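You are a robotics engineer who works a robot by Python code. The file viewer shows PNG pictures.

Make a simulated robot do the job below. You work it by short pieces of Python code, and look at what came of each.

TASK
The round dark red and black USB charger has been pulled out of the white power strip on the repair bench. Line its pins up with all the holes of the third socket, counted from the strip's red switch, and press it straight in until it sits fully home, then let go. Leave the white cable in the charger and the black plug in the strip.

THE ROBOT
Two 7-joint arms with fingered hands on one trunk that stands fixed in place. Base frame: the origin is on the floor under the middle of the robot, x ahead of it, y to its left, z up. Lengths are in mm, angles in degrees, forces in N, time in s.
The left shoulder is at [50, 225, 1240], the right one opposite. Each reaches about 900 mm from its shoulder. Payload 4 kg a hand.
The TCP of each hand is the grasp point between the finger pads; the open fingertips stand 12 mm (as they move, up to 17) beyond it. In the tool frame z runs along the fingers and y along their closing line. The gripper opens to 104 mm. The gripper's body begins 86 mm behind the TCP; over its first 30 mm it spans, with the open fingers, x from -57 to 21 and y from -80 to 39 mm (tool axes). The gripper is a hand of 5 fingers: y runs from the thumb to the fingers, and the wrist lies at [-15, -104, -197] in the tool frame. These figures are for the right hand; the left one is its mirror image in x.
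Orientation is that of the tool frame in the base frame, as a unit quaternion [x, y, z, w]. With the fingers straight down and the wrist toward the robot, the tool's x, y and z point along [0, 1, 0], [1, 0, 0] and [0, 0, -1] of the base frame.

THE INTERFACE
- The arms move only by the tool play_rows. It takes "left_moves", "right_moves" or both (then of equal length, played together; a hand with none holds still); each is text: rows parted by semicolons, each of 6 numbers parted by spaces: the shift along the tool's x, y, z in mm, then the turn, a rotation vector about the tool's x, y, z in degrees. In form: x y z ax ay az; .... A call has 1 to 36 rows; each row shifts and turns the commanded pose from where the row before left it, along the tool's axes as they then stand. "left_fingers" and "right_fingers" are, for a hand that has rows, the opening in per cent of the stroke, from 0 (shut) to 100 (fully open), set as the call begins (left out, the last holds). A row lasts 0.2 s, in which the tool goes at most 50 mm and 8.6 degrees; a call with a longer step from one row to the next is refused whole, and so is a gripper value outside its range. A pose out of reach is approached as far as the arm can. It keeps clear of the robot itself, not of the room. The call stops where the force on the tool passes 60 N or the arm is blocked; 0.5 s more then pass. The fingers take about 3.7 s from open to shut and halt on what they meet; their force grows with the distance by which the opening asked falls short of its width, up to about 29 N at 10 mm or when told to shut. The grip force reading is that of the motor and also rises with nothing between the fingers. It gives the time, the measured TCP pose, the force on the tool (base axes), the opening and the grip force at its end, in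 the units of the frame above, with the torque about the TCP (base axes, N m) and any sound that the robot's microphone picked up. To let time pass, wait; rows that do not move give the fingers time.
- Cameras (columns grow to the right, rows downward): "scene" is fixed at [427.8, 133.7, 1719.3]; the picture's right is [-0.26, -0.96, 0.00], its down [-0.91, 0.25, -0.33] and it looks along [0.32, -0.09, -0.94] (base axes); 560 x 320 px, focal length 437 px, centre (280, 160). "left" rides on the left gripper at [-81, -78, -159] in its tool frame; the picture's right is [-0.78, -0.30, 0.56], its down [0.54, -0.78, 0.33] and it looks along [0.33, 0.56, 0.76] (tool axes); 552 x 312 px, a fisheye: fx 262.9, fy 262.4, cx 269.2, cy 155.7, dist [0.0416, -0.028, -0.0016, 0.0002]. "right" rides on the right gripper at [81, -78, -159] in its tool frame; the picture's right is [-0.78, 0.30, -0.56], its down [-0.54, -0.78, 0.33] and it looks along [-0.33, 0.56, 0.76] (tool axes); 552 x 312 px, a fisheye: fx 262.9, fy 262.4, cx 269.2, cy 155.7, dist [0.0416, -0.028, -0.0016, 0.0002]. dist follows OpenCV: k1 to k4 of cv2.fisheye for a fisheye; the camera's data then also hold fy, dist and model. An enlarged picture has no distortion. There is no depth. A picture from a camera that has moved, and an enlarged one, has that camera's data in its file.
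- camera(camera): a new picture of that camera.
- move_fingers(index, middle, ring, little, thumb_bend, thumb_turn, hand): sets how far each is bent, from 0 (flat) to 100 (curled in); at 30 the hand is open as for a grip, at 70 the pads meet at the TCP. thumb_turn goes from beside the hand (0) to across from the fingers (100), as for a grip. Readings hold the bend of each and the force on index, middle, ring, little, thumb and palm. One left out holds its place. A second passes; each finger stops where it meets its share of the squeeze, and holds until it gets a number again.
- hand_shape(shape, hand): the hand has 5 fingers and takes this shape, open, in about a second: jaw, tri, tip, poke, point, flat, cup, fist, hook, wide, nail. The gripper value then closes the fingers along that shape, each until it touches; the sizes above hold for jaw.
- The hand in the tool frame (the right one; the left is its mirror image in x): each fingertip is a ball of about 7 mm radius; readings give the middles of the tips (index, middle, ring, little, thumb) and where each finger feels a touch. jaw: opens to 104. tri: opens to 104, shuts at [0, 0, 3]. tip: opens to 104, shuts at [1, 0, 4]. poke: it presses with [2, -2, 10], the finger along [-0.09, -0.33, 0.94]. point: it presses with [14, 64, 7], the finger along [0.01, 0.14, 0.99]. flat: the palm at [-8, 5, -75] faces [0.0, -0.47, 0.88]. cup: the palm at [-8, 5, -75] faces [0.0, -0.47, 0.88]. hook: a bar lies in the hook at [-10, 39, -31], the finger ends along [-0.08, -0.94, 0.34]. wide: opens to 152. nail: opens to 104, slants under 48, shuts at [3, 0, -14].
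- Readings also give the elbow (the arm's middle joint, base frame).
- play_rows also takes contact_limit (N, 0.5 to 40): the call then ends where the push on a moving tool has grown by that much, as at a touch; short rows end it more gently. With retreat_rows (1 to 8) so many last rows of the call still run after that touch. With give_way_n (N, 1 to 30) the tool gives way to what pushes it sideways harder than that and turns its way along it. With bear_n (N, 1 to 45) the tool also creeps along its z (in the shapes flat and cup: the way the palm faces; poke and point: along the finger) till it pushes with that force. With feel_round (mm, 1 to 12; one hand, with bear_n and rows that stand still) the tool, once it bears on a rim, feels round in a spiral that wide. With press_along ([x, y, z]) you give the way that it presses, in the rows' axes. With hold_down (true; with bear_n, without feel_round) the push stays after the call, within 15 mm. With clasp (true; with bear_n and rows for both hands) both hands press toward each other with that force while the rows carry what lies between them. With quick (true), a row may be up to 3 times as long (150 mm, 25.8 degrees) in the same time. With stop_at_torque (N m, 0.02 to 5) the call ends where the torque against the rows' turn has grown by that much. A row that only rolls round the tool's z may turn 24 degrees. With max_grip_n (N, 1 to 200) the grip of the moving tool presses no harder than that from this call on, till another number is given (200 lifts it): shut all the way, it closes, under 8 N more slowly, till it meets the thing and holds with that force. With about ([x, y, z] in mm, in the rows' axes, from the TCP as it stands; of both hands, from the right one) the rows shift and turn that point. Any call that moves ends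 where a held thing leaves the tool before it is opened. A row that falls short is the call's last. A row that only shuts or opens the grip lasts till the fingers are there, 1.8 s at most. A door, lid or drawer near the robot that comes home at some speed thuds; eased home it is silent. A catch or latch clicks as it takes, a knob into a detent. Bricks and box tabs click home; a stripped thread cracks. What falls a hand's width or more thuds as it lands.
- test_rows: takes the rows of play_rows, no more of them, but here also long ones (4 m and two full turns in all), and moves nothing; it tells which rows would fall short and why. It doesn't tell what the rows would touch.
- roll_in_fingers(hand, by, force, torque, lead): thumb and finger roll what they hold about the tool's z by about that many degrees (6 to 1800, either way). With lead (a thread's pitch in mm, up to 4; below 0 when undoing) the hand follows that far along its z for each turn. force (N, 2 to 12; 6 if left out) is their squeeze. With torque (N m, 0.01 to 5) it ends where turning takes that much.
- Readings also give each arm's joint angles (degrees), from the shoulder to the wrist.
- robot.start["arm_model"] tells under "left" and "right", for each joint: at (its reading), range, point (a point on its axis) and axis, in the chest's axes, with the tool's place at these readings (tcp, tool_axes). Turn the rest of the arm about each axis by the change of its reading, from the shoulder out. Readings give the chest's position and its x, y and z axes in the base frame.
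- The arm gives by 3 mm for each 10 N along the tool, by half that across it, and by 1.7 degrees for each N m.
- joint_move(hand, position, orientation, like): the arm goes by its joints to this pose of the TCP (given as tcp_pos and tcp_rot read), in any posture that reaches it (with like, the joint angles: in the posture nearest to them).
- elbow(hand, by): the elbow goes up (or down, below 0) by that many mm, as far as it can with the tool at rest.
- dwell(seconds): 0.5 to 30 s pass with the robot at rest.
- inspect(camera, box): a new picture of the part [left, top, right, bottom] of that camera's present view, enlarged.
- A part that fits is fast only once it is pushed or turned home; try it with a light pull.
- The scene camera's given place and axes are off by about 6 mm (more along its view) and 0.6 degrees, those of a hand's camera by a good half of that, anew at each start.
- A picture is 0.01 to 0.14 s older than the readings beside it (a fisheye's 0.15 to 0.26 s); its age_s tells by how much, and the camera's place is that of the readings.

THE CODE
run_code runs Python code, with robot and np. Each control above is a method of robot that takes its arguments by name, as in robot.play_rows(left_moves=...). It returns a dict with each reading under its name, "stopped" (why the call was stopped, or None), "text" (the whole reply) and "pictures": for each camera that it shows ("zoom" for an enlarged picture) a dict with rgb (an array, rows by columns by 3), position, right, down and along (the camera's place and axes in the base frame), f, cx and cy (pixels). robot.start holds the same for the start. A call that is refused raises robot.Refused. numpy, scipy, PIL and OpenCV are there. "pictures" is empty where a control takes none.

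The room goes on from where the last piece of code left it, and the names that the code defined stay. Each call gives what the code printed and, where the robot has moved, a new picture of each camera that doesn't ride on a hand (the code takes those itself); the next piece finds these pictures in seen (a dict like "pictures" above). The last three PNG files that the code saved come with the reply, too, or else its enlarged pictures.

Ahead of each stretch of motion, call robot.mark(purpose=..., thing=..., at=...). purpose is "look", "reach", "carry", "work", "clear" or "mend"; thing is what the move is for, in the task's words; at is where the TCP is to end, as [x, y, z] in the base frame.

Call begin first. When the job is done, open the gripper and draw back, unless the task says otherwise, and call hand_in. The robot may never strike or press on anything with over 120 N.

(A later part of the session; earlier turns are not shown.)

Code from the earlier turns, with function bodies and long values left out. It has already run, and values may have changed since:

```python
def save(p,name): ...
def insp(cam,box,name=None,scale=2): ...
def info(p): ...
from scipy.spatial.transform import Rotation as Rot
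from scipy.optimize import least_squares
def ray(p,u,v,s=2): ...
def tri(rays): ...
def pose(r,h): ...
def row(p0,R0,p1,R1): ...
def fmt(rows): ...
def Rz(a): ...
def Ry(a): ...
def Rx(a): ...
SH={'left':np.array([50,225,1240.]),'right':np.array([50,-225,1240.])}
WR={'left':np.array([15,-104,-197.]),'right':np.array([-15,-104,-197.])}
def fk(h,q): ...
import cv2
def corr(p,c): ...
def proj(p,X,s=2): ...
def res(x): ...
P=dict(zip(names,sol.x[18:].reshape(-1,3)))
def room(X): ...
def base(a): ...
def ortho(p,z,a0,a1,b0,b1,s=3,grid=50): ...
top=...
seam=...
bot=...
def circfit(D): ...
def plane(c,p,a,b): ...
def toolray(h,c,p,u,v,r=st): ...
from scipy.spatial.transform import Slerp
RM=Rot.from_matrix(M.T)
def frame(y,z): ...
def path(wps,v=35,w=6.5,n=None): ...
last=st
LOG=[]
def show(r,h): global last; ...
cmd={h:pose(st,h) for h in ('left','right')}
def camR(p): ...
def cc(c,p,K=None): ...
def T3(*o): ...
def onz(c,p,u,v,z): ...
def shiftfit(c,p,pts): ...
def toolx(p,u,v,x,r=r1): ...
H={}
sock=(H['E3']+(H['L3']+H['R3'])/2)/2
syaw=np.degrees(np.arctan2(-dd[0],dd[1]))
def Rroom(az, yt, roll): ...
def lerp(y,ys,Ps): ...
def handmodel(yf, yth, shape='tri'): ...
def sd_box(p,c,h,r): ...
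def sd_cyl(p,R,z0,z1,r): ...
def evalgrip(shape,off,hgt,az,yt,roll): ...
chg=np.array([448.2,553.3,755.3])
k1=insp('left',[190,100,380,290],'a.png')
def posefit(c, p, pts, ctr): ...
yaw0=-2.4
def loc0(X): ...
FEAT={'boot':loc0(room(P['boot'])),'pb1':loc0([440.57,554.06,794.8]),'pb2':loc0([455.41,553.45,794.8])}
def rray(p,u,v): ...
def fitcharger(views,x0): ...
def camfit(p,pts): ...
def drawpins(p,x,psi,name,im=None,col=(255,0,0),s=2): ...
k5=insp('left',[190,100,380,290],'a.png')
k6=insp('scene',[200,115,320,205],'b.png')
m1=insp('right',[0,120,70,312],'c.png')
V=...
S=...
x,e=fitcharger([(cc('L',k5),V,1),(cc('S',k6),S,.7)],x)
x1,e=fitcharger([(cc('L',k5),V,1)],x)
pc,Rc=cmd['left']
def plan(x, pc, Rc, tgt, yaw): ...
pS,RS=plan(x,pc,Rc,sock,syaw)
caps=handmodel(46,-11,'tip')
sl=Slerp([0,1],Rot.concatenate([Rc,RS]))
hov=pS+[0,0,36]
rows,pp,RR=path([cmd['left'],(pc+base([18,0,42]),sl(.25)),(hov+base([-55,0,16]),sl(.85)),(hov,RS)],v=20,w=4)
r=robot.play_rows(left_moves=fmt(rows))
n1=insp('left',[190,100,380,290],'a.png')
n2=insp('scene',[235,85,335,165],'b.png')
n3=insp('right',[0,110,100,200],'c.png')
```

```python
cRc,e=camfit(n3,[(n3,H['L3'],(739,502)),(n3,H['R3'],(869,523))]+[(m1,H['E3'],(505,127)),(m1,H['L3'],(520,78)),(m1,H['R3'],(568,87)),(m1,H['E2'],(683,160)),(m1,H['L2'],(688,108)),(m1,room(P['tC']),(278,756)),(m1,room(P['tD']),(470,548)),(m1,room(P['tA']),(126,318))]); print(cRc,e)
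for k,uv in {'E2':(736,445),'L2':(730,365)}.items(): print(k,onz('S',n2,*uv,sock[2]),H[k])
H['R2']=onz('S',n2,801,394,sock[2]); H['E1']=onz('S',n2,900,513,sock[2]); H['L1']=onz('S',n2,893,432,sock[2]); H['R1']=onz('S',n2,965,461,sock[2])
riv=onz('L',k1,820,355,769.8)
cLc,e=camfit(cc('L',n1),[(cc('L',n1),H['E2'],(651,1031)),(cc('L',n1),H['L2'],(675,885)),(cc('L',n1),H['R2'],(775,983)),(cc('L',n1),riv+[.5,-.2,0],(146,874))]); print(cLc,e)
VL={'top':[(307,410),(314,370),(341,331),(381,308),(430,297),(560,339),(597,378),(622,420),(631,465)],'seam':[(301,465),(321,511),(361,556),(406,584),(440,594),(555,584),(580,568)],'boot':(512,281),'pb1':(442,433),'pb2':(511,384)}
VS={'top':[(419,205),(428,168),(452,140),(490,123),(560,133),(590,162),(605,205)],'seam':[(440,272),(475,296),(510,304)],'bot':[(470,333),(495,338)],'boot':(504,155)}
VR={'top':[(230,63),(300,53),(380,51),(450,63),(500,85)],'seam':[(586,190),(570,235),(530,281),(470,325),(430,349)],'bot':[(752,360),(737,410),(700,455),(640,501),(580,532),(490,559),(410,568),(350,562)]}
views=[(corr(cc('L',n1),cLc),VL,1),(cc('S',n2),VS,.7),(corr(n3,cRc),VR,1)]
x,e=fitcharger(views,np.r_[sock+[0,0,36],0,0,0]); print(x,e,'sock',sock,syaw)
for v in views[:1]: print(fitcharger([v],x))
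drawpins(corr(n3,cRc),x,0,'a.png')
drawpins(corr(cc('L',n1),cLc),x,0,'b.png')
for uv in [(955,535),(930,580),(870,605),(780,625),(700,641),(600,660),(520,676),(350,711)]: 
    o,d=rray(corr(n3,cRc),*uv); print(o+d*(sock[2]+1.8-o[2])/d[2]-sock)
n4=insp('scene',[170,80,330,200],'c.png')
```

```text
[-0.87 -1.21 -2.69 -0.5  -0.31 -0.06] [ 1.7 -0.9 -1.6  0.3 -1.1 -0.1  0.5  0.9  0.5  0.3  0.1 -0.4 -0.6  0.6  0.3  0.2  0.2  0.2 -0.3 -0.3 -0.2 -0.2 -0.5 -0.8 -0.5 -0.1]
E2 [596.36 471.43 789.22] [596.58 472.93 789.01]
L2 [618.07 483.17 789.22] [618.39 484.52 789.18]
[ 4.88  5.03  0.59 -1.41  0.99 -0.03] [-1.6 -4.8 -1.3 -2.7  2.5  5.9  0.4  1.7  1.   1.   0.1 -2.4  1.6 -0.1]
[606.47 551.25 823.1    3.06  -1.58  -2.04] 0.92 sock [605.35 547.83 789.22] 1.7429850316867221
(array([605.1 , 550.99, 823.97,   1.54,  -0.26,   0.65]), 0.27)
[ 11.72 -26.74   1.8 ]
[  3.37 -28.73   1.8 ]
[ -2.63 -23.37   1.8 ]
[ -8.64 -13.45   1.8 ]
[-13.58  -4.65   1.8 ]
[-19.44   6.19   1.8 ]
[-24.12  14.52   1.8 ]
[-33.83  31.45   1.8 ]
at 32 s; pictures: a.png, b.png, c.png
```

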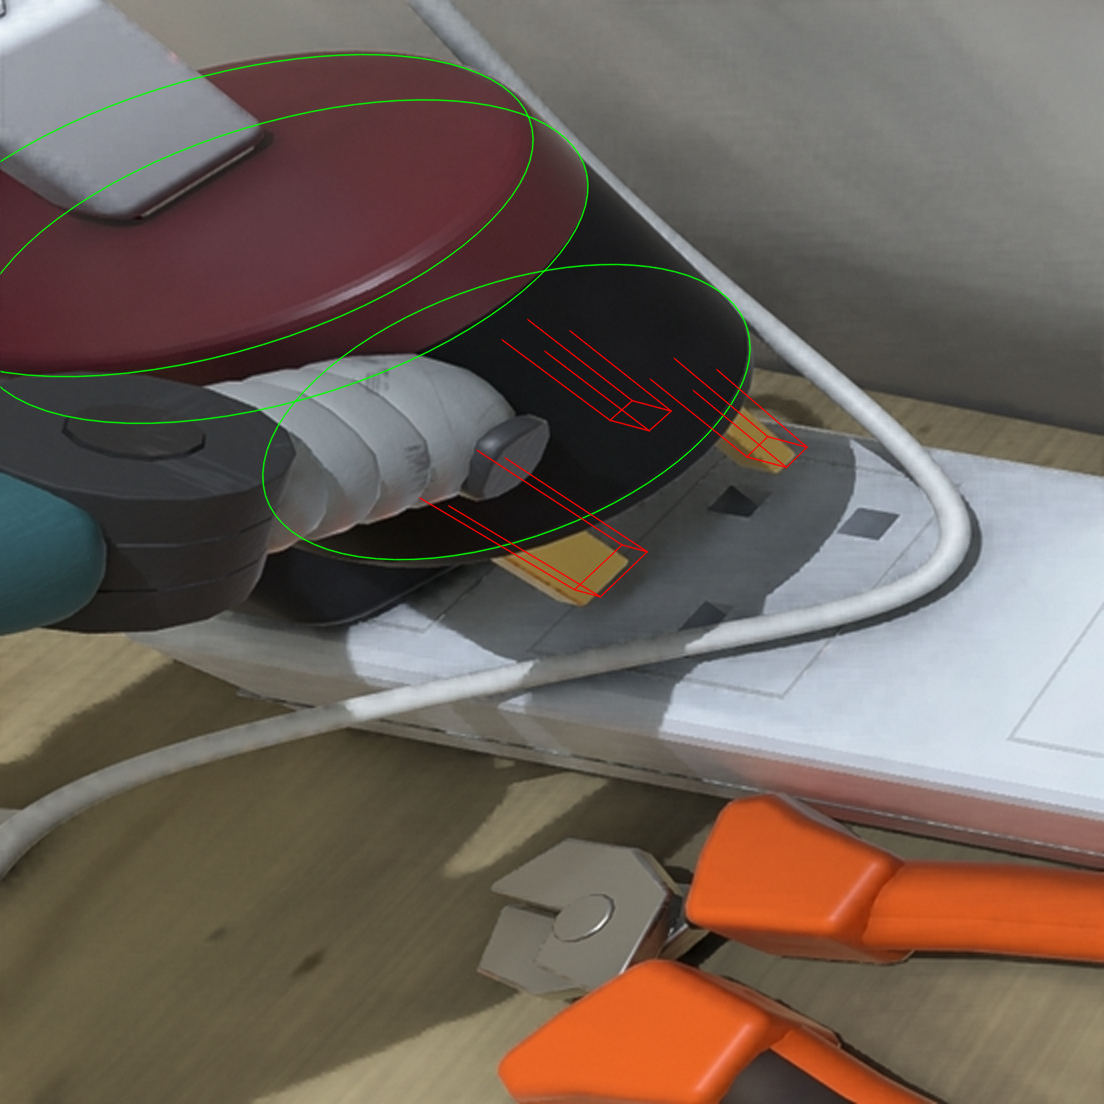

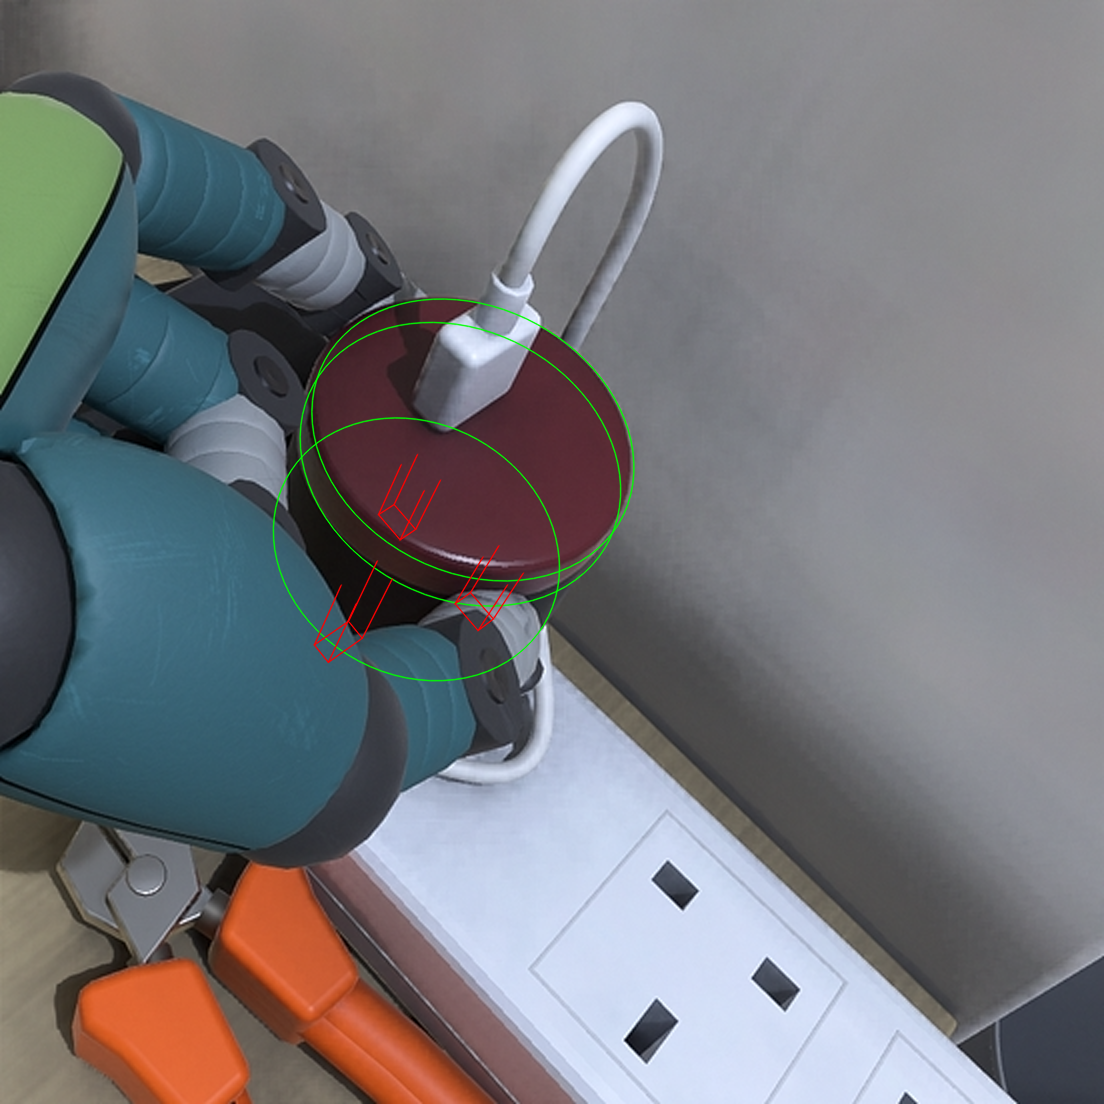

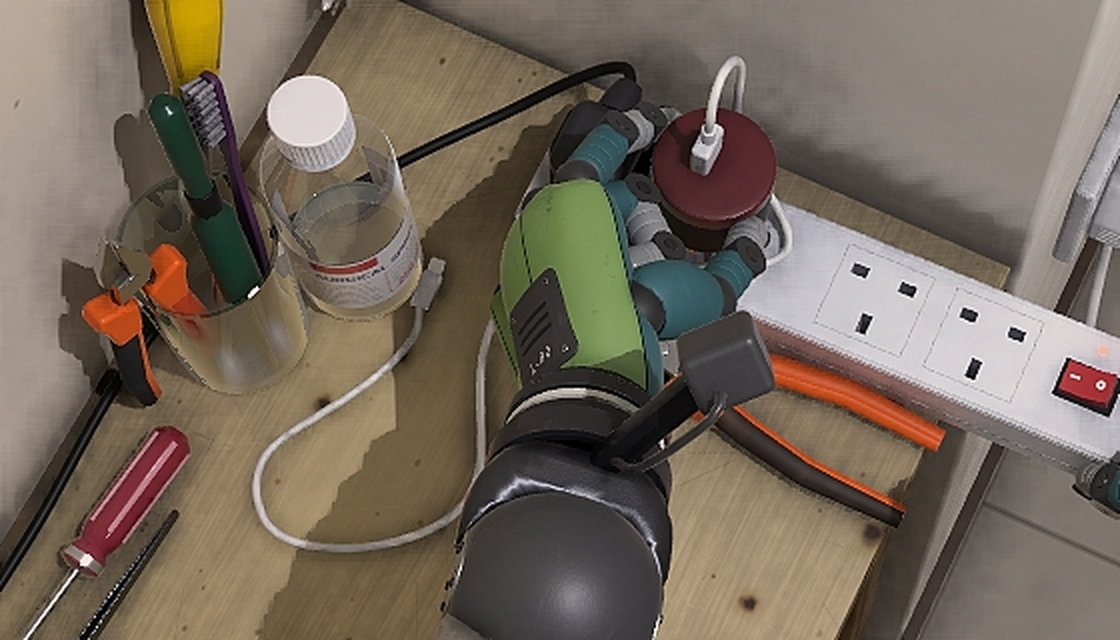

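```python
from scipy import ndimage as ndi
hp=11.06
HS={}
for n_,y0 in (('3',0),('2',-74.7),('1',-125.08)):
    HS['E'+n_]=np.array([-hp,y0,0]); HS['L'+n_]=np.array([hp,y0+hp,0]); HS['R'+n_]=np.array([hp,y0-hp,0])
def toroom(p):
    q=dict(p)
    for k in ('position','right','down','along'): q[k]=room(np.array(p[k],float))
    return q
def xf(p,R,t):  # camera expressed in a frame with pose R,t
    q=dict(p); q['position']=R.inv().apply(p['position']-t)
    for k in ('right','down','along'): q[k]=R.inv().apply(p[k])
    return q
def findhole(p,k,rad=14):
    hw=(4.6,2.6) if k[0]=='E' else (2.6,3.8)
    cs=proj(p,HS[k]+np.array([[i*hw[0],j*hw[1],0] for i,j in ((1,1),(1,-1),(-1,-1),(-1,1))]),1); c=cs.mean(0); A=cv2.contourArea(cs.astype(np.float32))
    g=p['rgb'].astype(float).mean(-1); x0,y0=np.floor(cs.min(0)-rad).astype(int); x1,y1=np.ceil(cs.max(0)+rad).astype(int)
    x0=max(x0,0);y0=max(y0,0); w=g[y0:max(y1,0),x0:max(x1,0)]
    if w.size<100: return None
    w=cv2.resize(w,None,fx=4,fy=4,interpolation=cv2.INTER_LINEAR); bg=np.median(w); lab,n=ndi.label(w<bg*.68); best=None
    for i in range(1,n+1):
        m=lab==i; a=m.sum()/16
        if .6*A<a<1.35*A and not(m[0].any() or m[-1].any() or m[:,0].any() or m[:,-1].any()):
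            cy,cx=ndi.center_of_mass(m); uv=np.array([(cx+.5)/4+x0,(cy+.5)/4+y0]); d=np.linalg.norm(uv-c)
            if best is None or d<best[0]: best=(d,uv*2,a/A)
    return None if best is None else best[1]
SP=np.r_[sock[0],sock[1]-1.4,syaw]
def stripframe(sp): return Rz(sp[2]),np.array([sp[0],sp[1],789.25])
def fitstrip(pS_):
    p=toroom(cc('S',pS_)); ob={k:findhole(xf(p,*stripframe(SP)),k) for k in HS}; ob={k:v for k,v in ob.items() if v is not None}
    s=least_squares(lambda sp:np.ravel([proj(xf(p,*stripframe(sp)),HS[k])-v for k,v in ob.items()]),SP,loss='soft_l1'); return s.x,list(ob),s.fun.std()
def fitcam(ps,c0):
    ob=[(p,k,findhole(corr(p,c0),k,20)) for p in ps for k in HS]; ob=[o for o in ob if o[2] is not None]
    s=least_squares(lambda c:np.r_[np.ravel([proj(corr(p,c),HS[k])-v for p,k,v in ob])/.5,c[:3]/5,c[3:]/.5],c0,loss='soft_l1'); return s.x,[o[1] for o in ob],s.fun[:-6].std()*.5,ob
u2=insp('scene',[275,105,355,165])
SP,ks,e=fitstrip(u2); print(SP,ks,e)
FS=stripframe(SP)
u3=insp('right',[80,130,220,225],'a.png'); u4=insp('right',[0,110,100,200])
A=lambda c,p: xf(toroom(cc(c,p)),*FS)
cR0=np.array([0,-5,-1,0,0,0.])
cR0,ks,e,obR=fitcam([A('R',u3)],cR0); print(cR0,ks,e)
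cR0,ks,e,obR=fitcam([A('R',u3),A('R',u4)],cR0); print(cR0,ks,e)
u5=insp('left',[270,215,400,312],'b.png')
cL0,ks,e,obL=fitcam([A('L',u5)],np.zeros(6)); print(cL0,ks,e)
u6=insp('left',[225,125,315,225],'c.png')
```

```text
[604.94 546.16   1.6 ] ['E2', 'L2', 'R2', 'E1', 'L1', 'R1'] 0.24367295275128398
[ 1.58 -3.85 -4.45  0.31  0.08  0.07] ['E2', 'L2', 'R2', 'E1', 'L1', 'R1'] 0.38357276443329735
[ 1.19 -3.42 -4.13  0.18  0.03 -0.04] ['E2', 'L2', 'R2', 'E1', 'L1', 'R1', 'L3', 'R3'] 1.3703996905543685
[ 3.05  0.14 -1.08 -0.28  0.3  -0.07] ['E2', 'L2', 'R2', 'E1', 'L1', 'R1'] 0.4517546205148622
at 32 s; pictures: a.png, b.png, c.png
```

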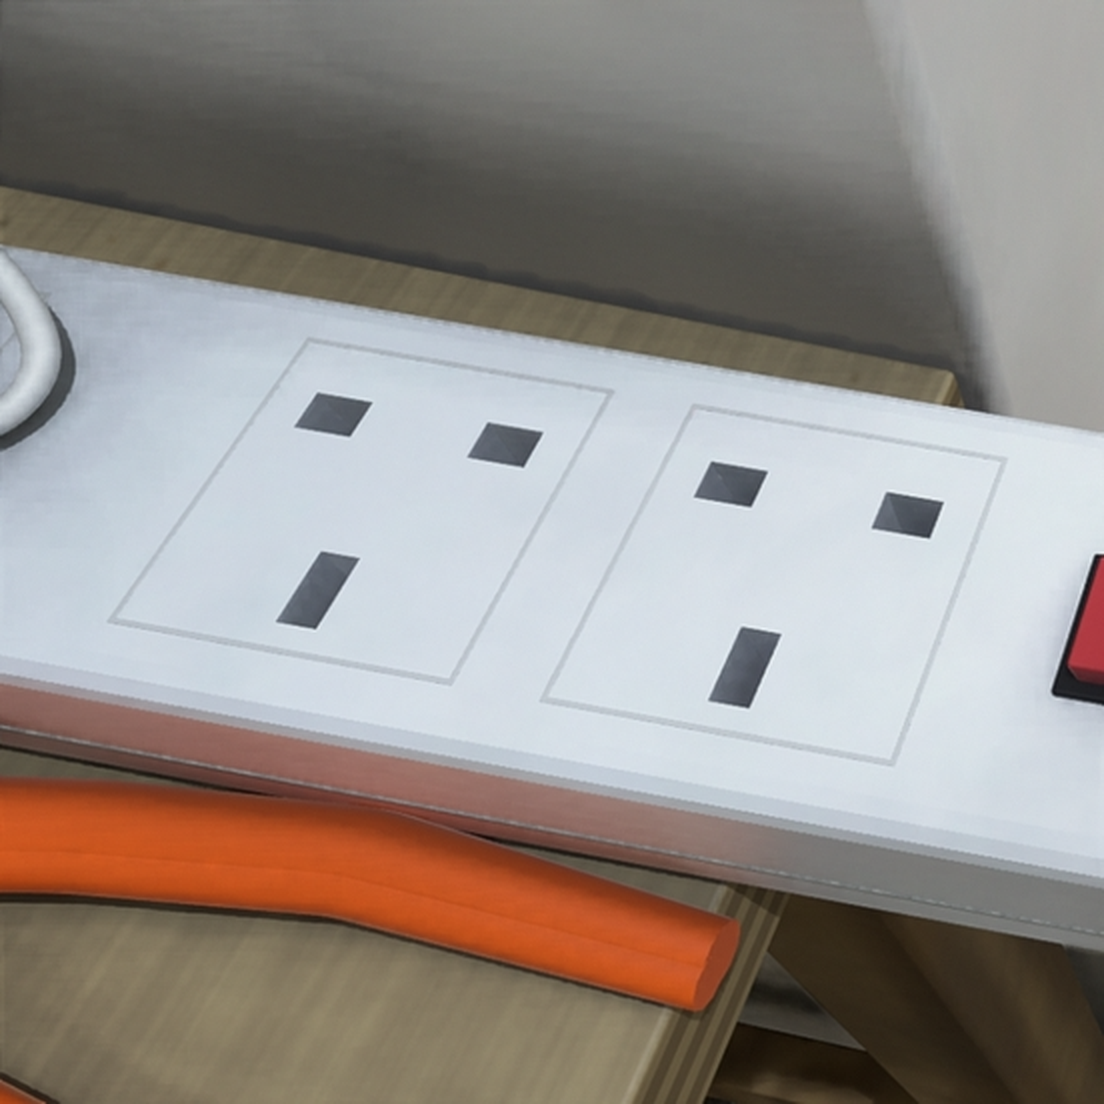

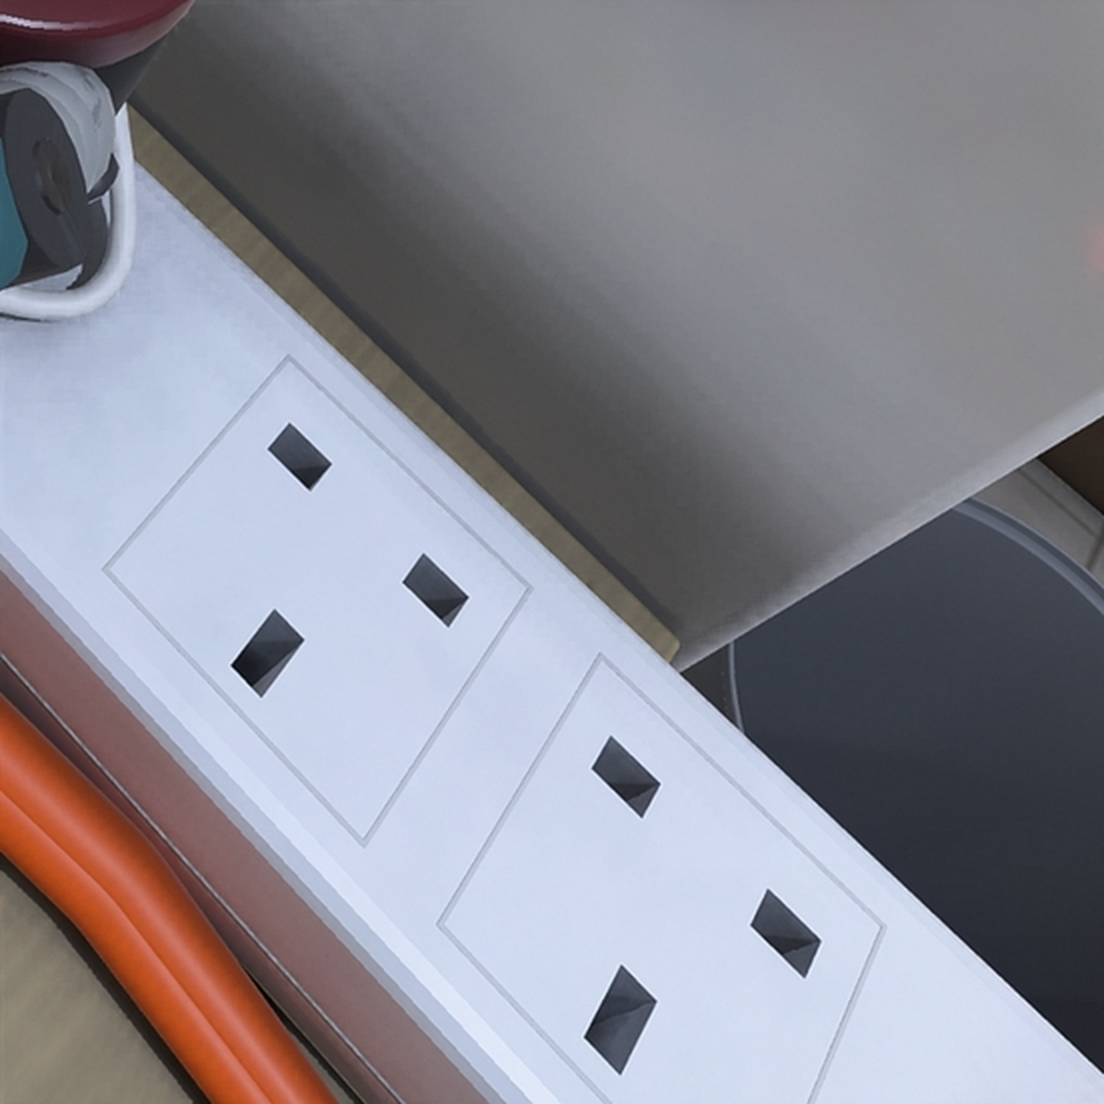

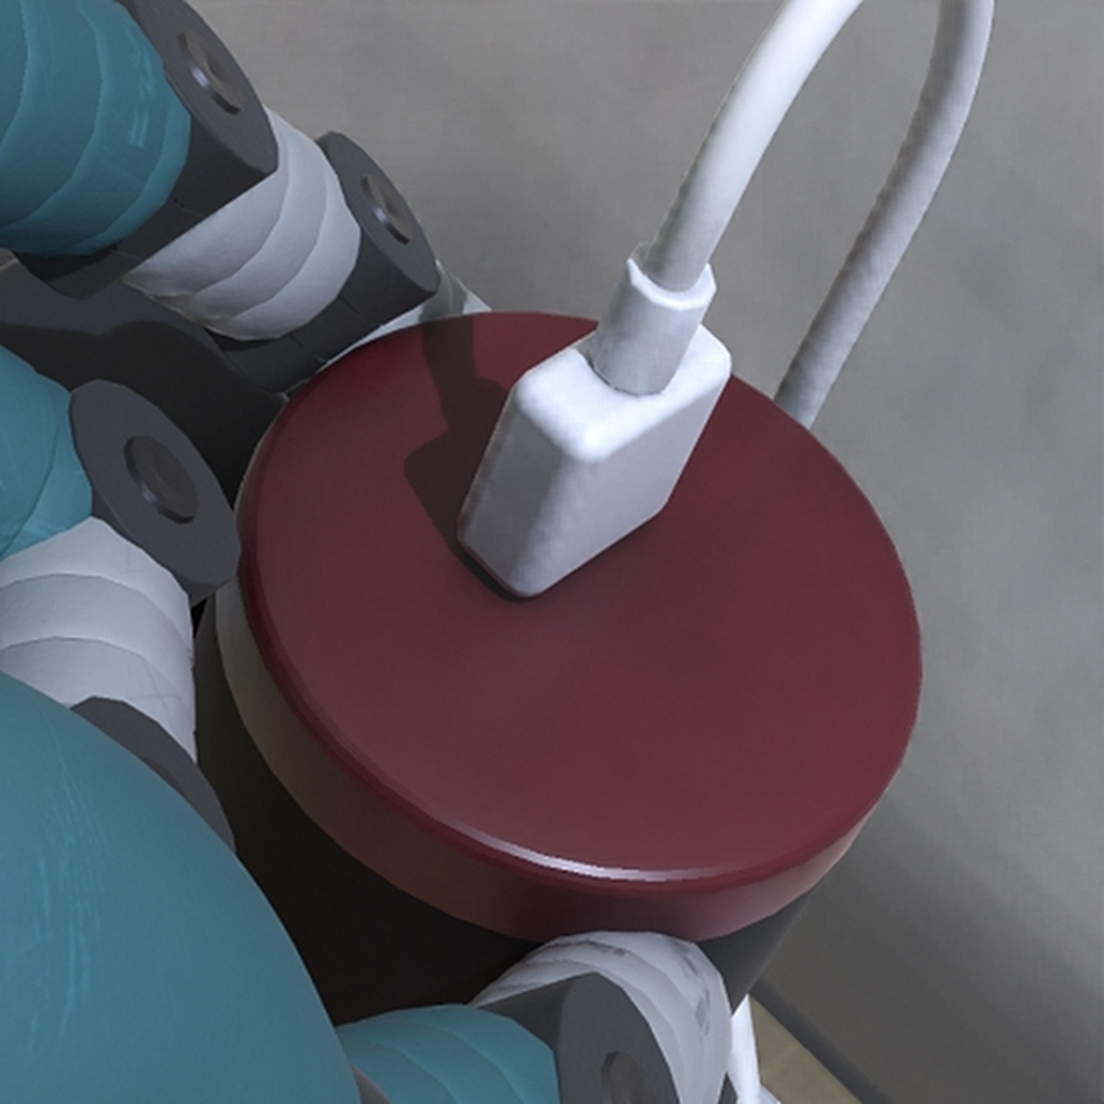

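```python
G=np.array([25.6,39.6,2.5,1.3,1.5,30.05])  # radius, top z, top fillet, bottom z, bottom fillet, seam z
def sdf(p,G):
    rr_=np.hypot(p[...,0],p[...,1]); z=p[...,2]; up=z>20
    f=np.where(up,G[2],G[4]); q0=rr_-(G[0]-f); q1=np.where(up,z-(G[1]-f),(G[3]+f)-z)
    return np.hypot(np.maximum(q0,0),np.maximum(q1,0))+np.minimum(np.maximum(q0,q1),0)-f
def resid(views,x,G,PN=None,FT=None):
    R=Rot.from_rotvec(x[3:6],degrees=True).inv(); r=[]; F=dict(FT or FEAT)
    if PN is not None:
        Q=Rz(PN[3])
        F.update({'e1':Q.apply([PN[0]-hp-4,-2,-PN[1]]),'e2':Q.apply([PN[0]-hp+4,-2,-PN[1]]),'r1':Q.apply([PN[0]+hp-2,-hp-3.17,-PN[2]]),'r2':Q.apply([PN[0]+hp+2,-hp-3.17,-PN[2]])})
    for p,D,wt in views:
        o=R.apply(p['position']-x[:3])
        for k,pts in D.items():
            if k in ('sil','seam'):
                d=R.apply(np.array([ray(p,u,v)[1] for u,v in pts]))
                if k=='seam':
                    q=o+d*((G[5]-o[2])/d[:,2])[:,None]; r+=list(wt*.7*(np.hypot(q[:,0],q[:,1])-G[0]))
                else:
                    t=(d@([0,0,20]-o))[:,None]+np.linspace(-36,36,721); r+=list(wt*sdf(o+d[:,None]*t[...,None],G).min(1))
            elif k in F:
                d=R.apply(ray(p,*pts)[1]); r+=list(wt*(1 if k[0] in 'er' else .5)*np.cross(F[k]-o,d))
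    return np.array(r)
v0=[(toroom(cc(c,top[c][0])),{'sil':top[c][1]+bot[c][1],'seam':seam[c][1]},1) for c in 'RLS']
v0[0][1].update({'boot':(606,432),'pb1':(562,563),'pb2':(682,577)}); v0[1][1].update({'boot':(443,492),'pb1':(460,608)}); v0[2][1].update({'boot':(529,250),'pb1':(538,343)})
VL={'sil':[(243,490),(268,428),(310,378),(370,341),(440,318),(510,311),(580,318),(750,388),(800,425),(850,478),(895,555),(918,630),(920,690),(900,760),(860,828),(815,893),(770,960),(735,1008),(205,620)],
    'seam':[(217,640),(240,715),(285,785),(345,850),(420,902),(480,928),(530,940),(720,937),(770,917),(800,898)],'boot':(672,277),'pb1':(530,596),'pb2':(660,513)}
VR={'sil':[(230,63),(300,53),(380,51),(450,63),(500,85),(560,140),(620,199),(700,275),(745,325),(752,370),(737,412),(700,457),(640,501),(580,532),(490,559),(410,568),(350,562)],'seam':[(586,190),(570,235),(530,281),(470,325),(430,349)],
    'e1':(583,605),'e2':(628,562),'r1':(778,473),'r2':(795,455),'pb1':(137,217),'pb2':(263,133)}
VS={'sil':[(419,205),(428,168),(452,140),(490,123),(560,133),(590,162),(605,205),(470,333),(495,338)],'seam':[(440,272),(475,296),(510,304)],'boot':(504,155)}
v1=[(corr(A('L',u6),cL0),VL,1),(corr(A('R',n3),cR0),VR,1),(A('S',n2),VS,.7)]
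F0=np.r_[FEAT['boot'],FEAT['pb1'],FEAT['pb2']]; G0=G.copy()
def f(z):
    FT=dict(zip(('boot','pb1','pb2'),z[19:28].reshape(3,3)))
    return np.r_[resid(v0,np.r_[z[16:18],755.3,0,0,z[18]],z[6:12],None,FT),resid(v1,z[:6],z[6:12],z[12:16],FT),(z[6:12]-G0)*.1,(z[12:16]-[0,21.5,16.5,0])*[.05,.02,.02,.1],(z[19:28]-F0)*.2,(z[23]-z[26])*2]
s=least_squares(f,np.r_[0,3,34,0,0,0,G,0,21.5,16.5,0,chg[:2],yaw0,F0]); z=s.x
print('pose',z[:6],'G',z[6:12],'pins',z[12:16],z[16:19],z[19:28],s.fun.std())
G=z[6:12]; PN=z[12:16]; FEAT=dict(zip(('boot','pb1','pb2'),z[19:28].reshape(3,3))); xc=z[:6]
for v in v1: print(resid([v],xc,G,PN))
```

```text
pose [ 0.65  2.7  33.72  2.95  0.55 -0.19] G [25.22 38.55  2.37 -1.64  6.41 29.49] pins [-1.   20.92 17.14  0.14] [448.13 553.28  -1.05] [-0.53  3.73 66.12 -7.33  0.46 39.64  7.2   0.46 39.67] 0.1637583489012813
[-0.13  0.06  0.13  0.    0.01  0.04 -0.01 -0.11 -0.02 -0.01 -0.08  0.04  0.1   0.02  0.12  0.03  0.02 -0.16 -0.43  0.03 -0.04 -0.18 -0.06  0.03
  0.02 -0.1   0.06  0.13  0.16 -0.03  0.   -0.03  0.05 -0.29 -0.06 -0.13  0.1  -0.08]
[ 0.01  0.03  0.07 -0.08 -0.21 -0.26 -0.3  -0.13  0.12  0.11  0.07  0.03  0.01  0.17  0.2   0.26  0.03 -0.19 -0.24 -0.16 -0.    0.27  0.06 -0.18
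 -0.19 -0.06  0.15  0.16 -0.01 -0.14 -0.17  0.03  0.17  0.21 -0.11 -0.08 -0.22  0.06  0.04  0.13]
[-0.    0.18  0.24  0.26  0.41  0.05 -0.1  -0.02 -0.38 -0.02 -0.1  -0.03  0.15 -0.11  0.05]
at 32 s; pictures: none, as the robot has not moved
```

```python
def handfor(xc,tgt,pc=None,Rc=None):
    # commanded hand pose that takes the charger from xc to tgt (strip frame, 6-vectors)
    if pc is None: pc,Rc=cmd['left']
    W=RM*FS[0]; t=base(FS[1]); tgt=np.array(tgt,float)
    D=W*Rot.from_rotvec(tgt[3:],degrees=True)*Rot.from_rotvec(xc[3:],degrees=True).inv()*W.inv()
    return W.apply(tgt[:3])+t+D.apply(pc-(W.apply(xc[:3])+t)), D*Rc
tg=np.array([6,4,22.0,0,0,0]); w1_=handfor(xc,tg)
wEnd=handfor(xc,[-18,-62,22,0,0,0])
robot.mark(purpose='mend',thing='white cable lying across the third socket',at=wEnd[0].round(1).tolist())
rows,_,_=path([cmd['left'],w1_],n=4)
r=robot.play_rows(left_moves=fmt(rows),contact_limit=2.5); show(r,'left')
if not r['stopped']: cmd['left']=w1_; xc=tg
n3=insp('right',[0,110,100,200],'a.png')
n2=insp('scene',[235,85,335,165],'b.png')
```

```text
t 32.6 stopped None | tcp room [595.77 535.49 844.1 ] F room [-0.11  0.43 -1.4 ] T [0.04, 0.01, -0.01]
 w 47.6 ff 29.3 bend [40.0, 100.0, 100.0, 100.0, 65.0, 100.0] forces [25.4, 0.0, 0.1, 0.0, 25.5, 0.1]
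 tips [[-2.9, 45.6, 4.4], [9.5, -3.0, -57.7], [24.3, -3.2, -66.1], [37.0, -5.5, -70.9], [-1.1, -11.6, 2.2]] 
 tips room [[620.8, 573.9, 845.4], [547.6, 555.1, 870.9], [533.6, 562.1, 864.1], [522.5, 565.4, 856.7], [592.8, 524.0, 843.3]]
 q [55.0, 6.0, -59.2, 34.0, 45.3, -11.7, 68.8] wristdist 662.6 [('left_touch', [[-2.4, 42.3, 3.9], None, None, None, [-1.3, -7.1, 3.6]]), ('right_touch', [[-1.2, 24.7, 2.9], None, None, None, [-0.4, -31.1, 3.1]])]
at 33 s; pictures: scene, a.png, b.png
```

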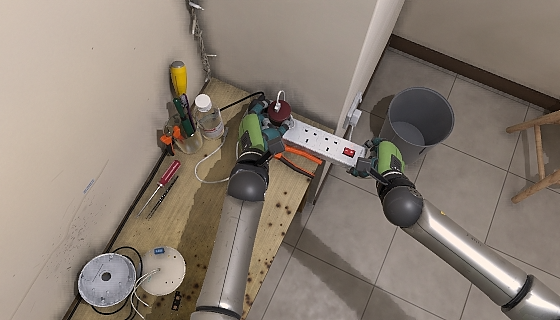

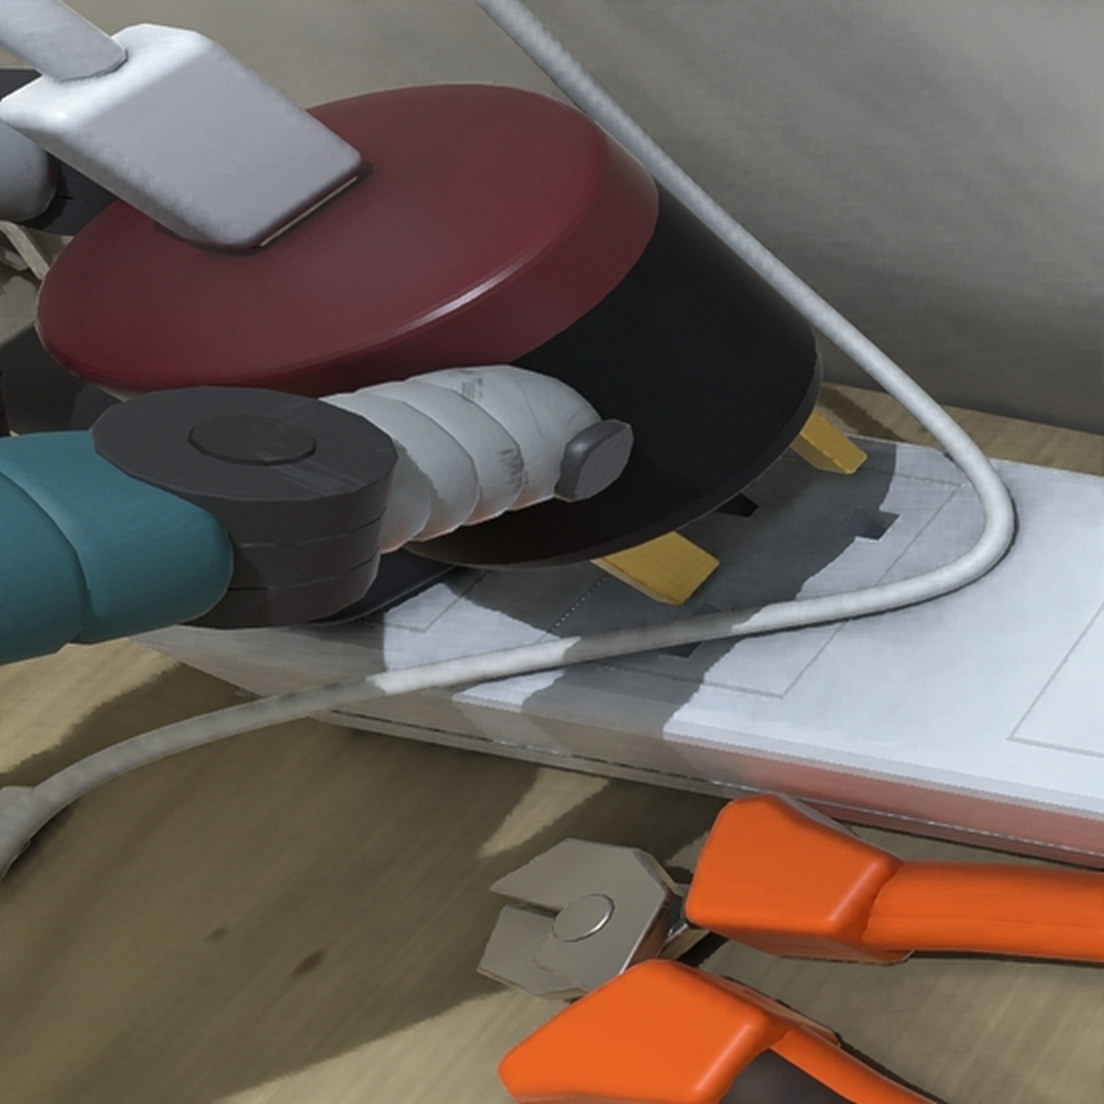

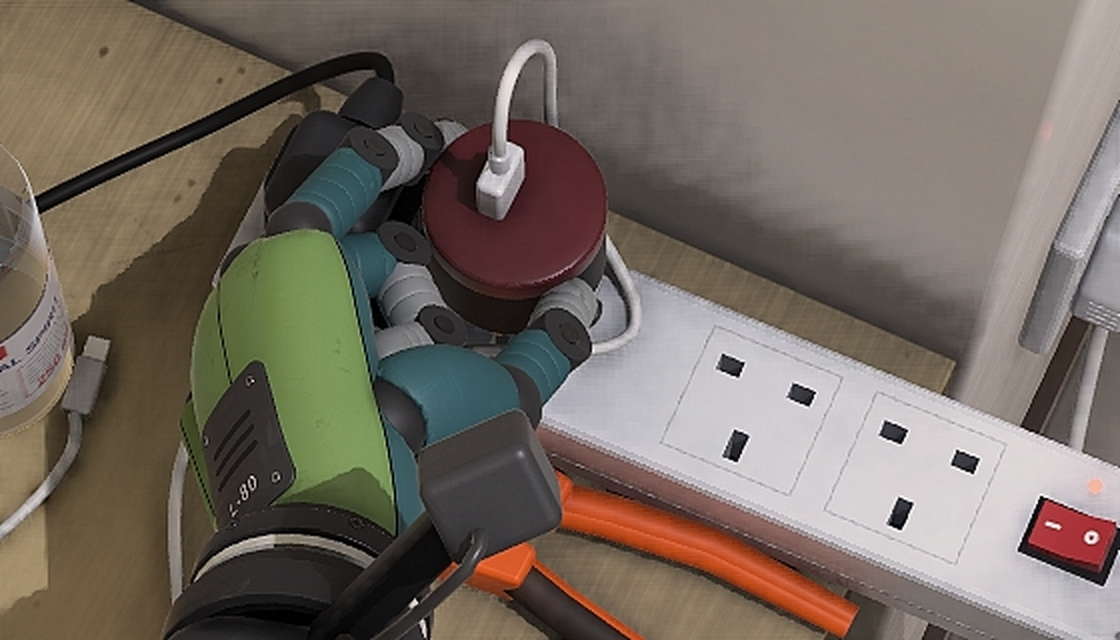

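```python
def refine(p,pts,x,kind,rng=5):
    # snap hand-picked points to the strongest nearby edge, along the model's normal
    im=ndi.gaussian_filter(p['rgb'].astype(float),(0.6,0.6,0)); out=[]
    for u,v in pts:
        g=resid([(p,{kind:[(u,v),(u+1,v),(u,v+1)]},1)],x,G); n=np.array([g[1]-g[0],g[2]-g[0]]); n/=np.linalg.norm(n); t=np.array([-n[1],n[0]])
        s_=np.arange(-rng-1,rng+1.01,.25); Q=(np.array([u,v])+s_[:,None,None]*n+np.arange(-4,5)[None,:,None]*t)/2-.5
        prof=np.stack([ndi.map_coordinates(im[...,c],[Q[...,1],Q[...,0]],order=3).mean(1) for c in range(3)],-1)
        gr=np.linalg.norm(prof[8:]-prof[:-8],axis=1); out.append(tuple(np.array([u,v])+s_[4+gr.argmax()]*n))
    return out
def fitc(views,x0):
    x=least_squares(lambda x:resid(views,x,G,PN),x0,loss='soft_l1',f_scale=.3).x
    s=least_squares(lambda x:resid(views,x,G,PN),x,loss='soft_l1',f_scale=.3); return s.x,s.fun.std()
VR={'sil':[(40,290),(70,240),(320,104),(400,87),(470,84),(530,92),(570,108),(640,162),(700,220),(780,299),(820,365),(806,420),(760,474),(700,517),(620,551),(530,567),(460,562)],'seam':[(657,200),(645,245),(605,296),(555,338),(515,362)],
    'e1':(678,605),'e2':(719,563),'r1':(851,475),'r2':(868,457),'pb1':(250,248),'pb2':(364,167)}
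VS={'sil':[(423,200),(433,163),(457,135),(490,121),(565,131),(593,160),(608,200),(470,323),(505,332)],'seam':[(440,262),(475,291),(510,299)],'boot':(499,152)}
u3=insp('right',[80,130,220,225]); cR0,ks,e,obR=fitcam([A('R',u3)],cR0); print(cR0,ks,e)
xm,e=fitc([(corr(A('R',n3),cR0),VR,1),(A('S',n2),VS,.7)],xc); print(xm,e)
pm,Rm=pose(last,'left'); print(room(pm-cmd['left'][0]),room((Rm*cmd['left'][1].inv()).as_rotvec(degrees=True)))
pm,Rm=pose(LOG[-2],'left'); print(room(pm-hov),room((Rm*RS.inv()).as_rotvec(degrees=True)))
```

```text
[ 1.52 -3.81 -4.5   0.31  0.07  0.06] ['E2', 'L2', 'R2', 'E1', 'L1', 'R1'] 0.38707499861800726
[ 6.24  2.31 25.55 -0.16 -0.72 -0.77] 0.20265668924464303
[-1.12  0.01  1.32] [-0.13 -0.29 -0.15]
[-0.56  1.16  0.55] [-0.06 -0.18  0.03]
at 33 s; pictures: 139_zoom.png
```

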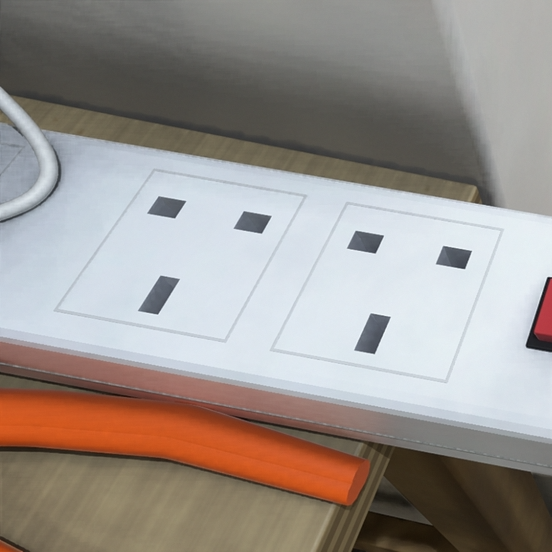

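```python
xc=xm
wa=handfor(xc,[5,1.5,22.1,0,0,0]); wb=handfor(xc,[-16,-22,21.8,0,0,0]); tg=np.array([-25,-58,21.5,0,0,0]); wc=handfor(xc,tg)
robot.mark(purpose='mend',thing='white cable lying across the third socket',at=wc[0].round(1).tolist())
rows,_,_=path([cmd['left'],wa,wb,wc],v=5,n=17)
r=robot.play_rows(left_moves=fmt(rows),contact_limit=3); show(r,'left')
if not r['stopped']: cmd['left']=wc; xc=tg
n3=insp('right',[0,100,150,250],'a.png')
n2=insp('scene',[235,85,335,165],'b.png')
n1=insp('left',[190,100,380,290],'c.png')
```

```text
t 36.4 stopped None | tcp room [566.31 475.6  840.  ] F room [ 0.61 -0.4  -1.1 ] T [0.04, 0.02, 0.0]
 w 46.4 ff 29.0 bend [40.0, 100.0, 100.0, 100.0, 65.0, 100.0] forces [26.8, 0.0, 0.1, 0.1, 26.8, 0.0]
 tips [[-1.6, 44.5, 4.8], [9.5, -3.0, -57.7], [24.3, -3.2, -66.1], [37.0, -5.5, -70.9], [0.4, -12.6, 1.7]] 
 tips room [[589.9, 513.7, 839.5], [518.3, 494.5, 867.8], [504.2, 501.3, 861.2], [492.8, 504.4, 854.1], [561.9, 463.8, 838.3]]
 q [40.9, 8.4, -45.3, 57.9, 13.7, -25.6, 85.8] wristdist 614.4 [('left_touch', [[-1.7, 41.8, 3.8], None, None, None, [-0.1, -6.9, 3.1]]), ('right_touch', [[-2.5, 25.2, 3.2], None, None, None, [-0.6, -30.8, 3.2]])]
at 37 s; pictures: scene, a.png, b.png, c.png
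```

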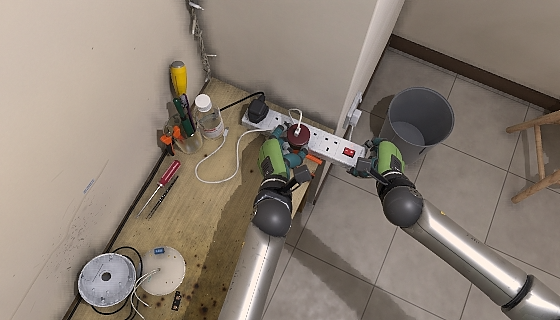

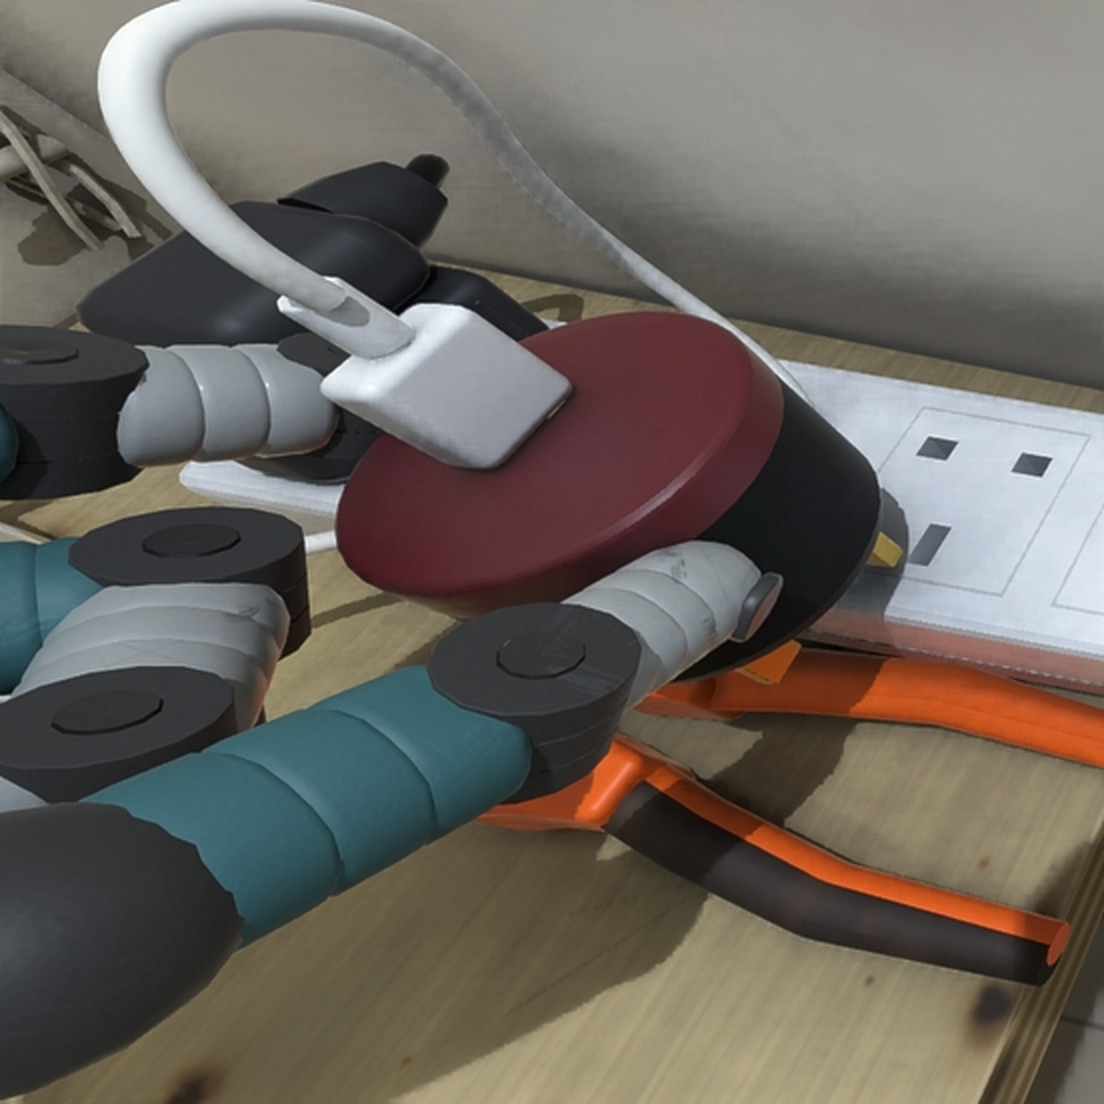

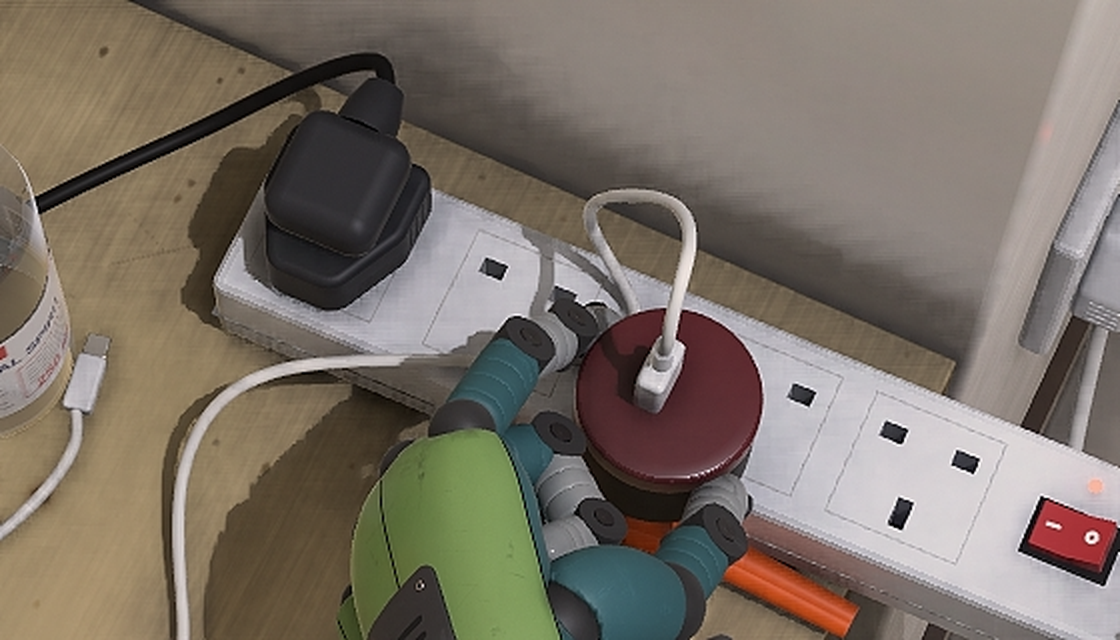

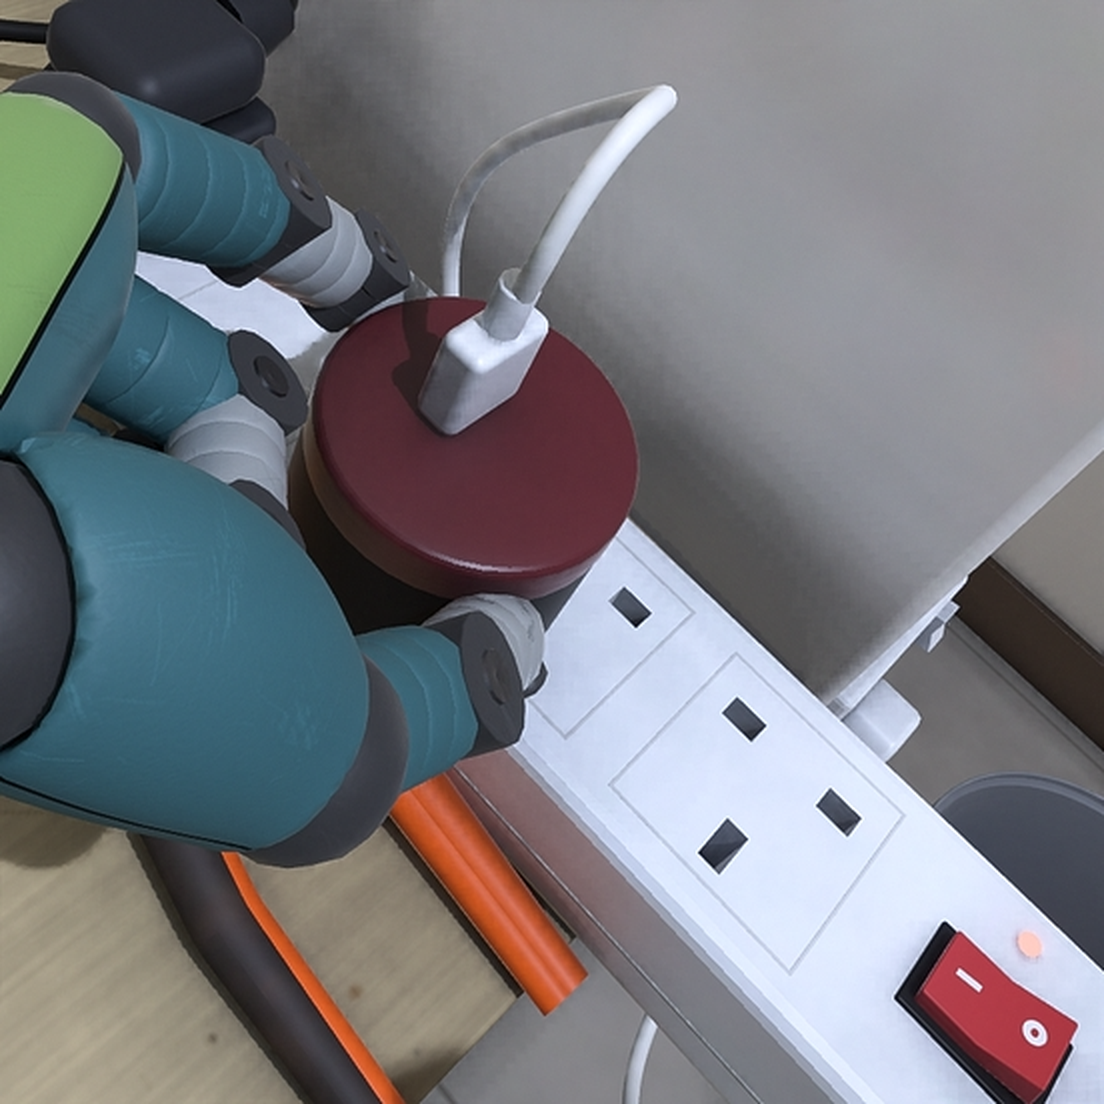

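```python
tg=np.array([-22,-76,128,0,0,0]); wc=handfor(xc,tg)
robot.mark(purpose='mend',thing='white cable lying across the third socket',at=wc[0].round(1).tolist())
rows,_,_=path([cmd['left'],wc],v=18)
r=robot.play_rows(left_moves=fmt(rows)); show(r,'left')
if not r['stopped']: cmd['left']=wc; xc=tg
n3=insp('right',[0,80,200,280],'a.png')
n2=insp('scene',[180,75,340,195],'b.png')
n1=insp('left',[150,80,380,310],'c.png')
```

```text
t 38.9 stopped None | tcp room [567.87 458.52 947.9 ] F room [ 0.25 -0.45 -0.5 ] T [-0.04, 0.0, 0.01]
 w 46.4 ff 29.4 bend [40.0, 100.0, 100.0, 100.0, 65.0, 100.0] forces [25.3, 0.1, 0.0, 0.0, 25.3, 0.0]
 tips [[-3.1, 44.3, 4.8], [9.5, -3.0, -57.7], [24.3, -3.2, -66.1], [37.0, -5.5, -70.9], [-1.9, -11.5, 2.7]] 
 tips room [[592.2, 496.0, 948.6], [519.9, 477.4, 975.6], [505.7, 484.2, 969.0], [494.4, 487.3, 961.9], [565.9, 446.7, 947.4]]
 q [43.9, 10.9, -43.6, 74.4, 15.3, -42.9, 87.1] wristdist 564.7 [('left_touch', [[-2.1, 41.6, 3.8], None, None, None, [-1.8, -7.0, 3.4]]), ('right_touch', [[-2.2, 25.4, 3.1], None, None, None, [-0.7, -31.2, 2.6]])]
at 39 s; pictures: scene, a.png, b.png, c.png
```

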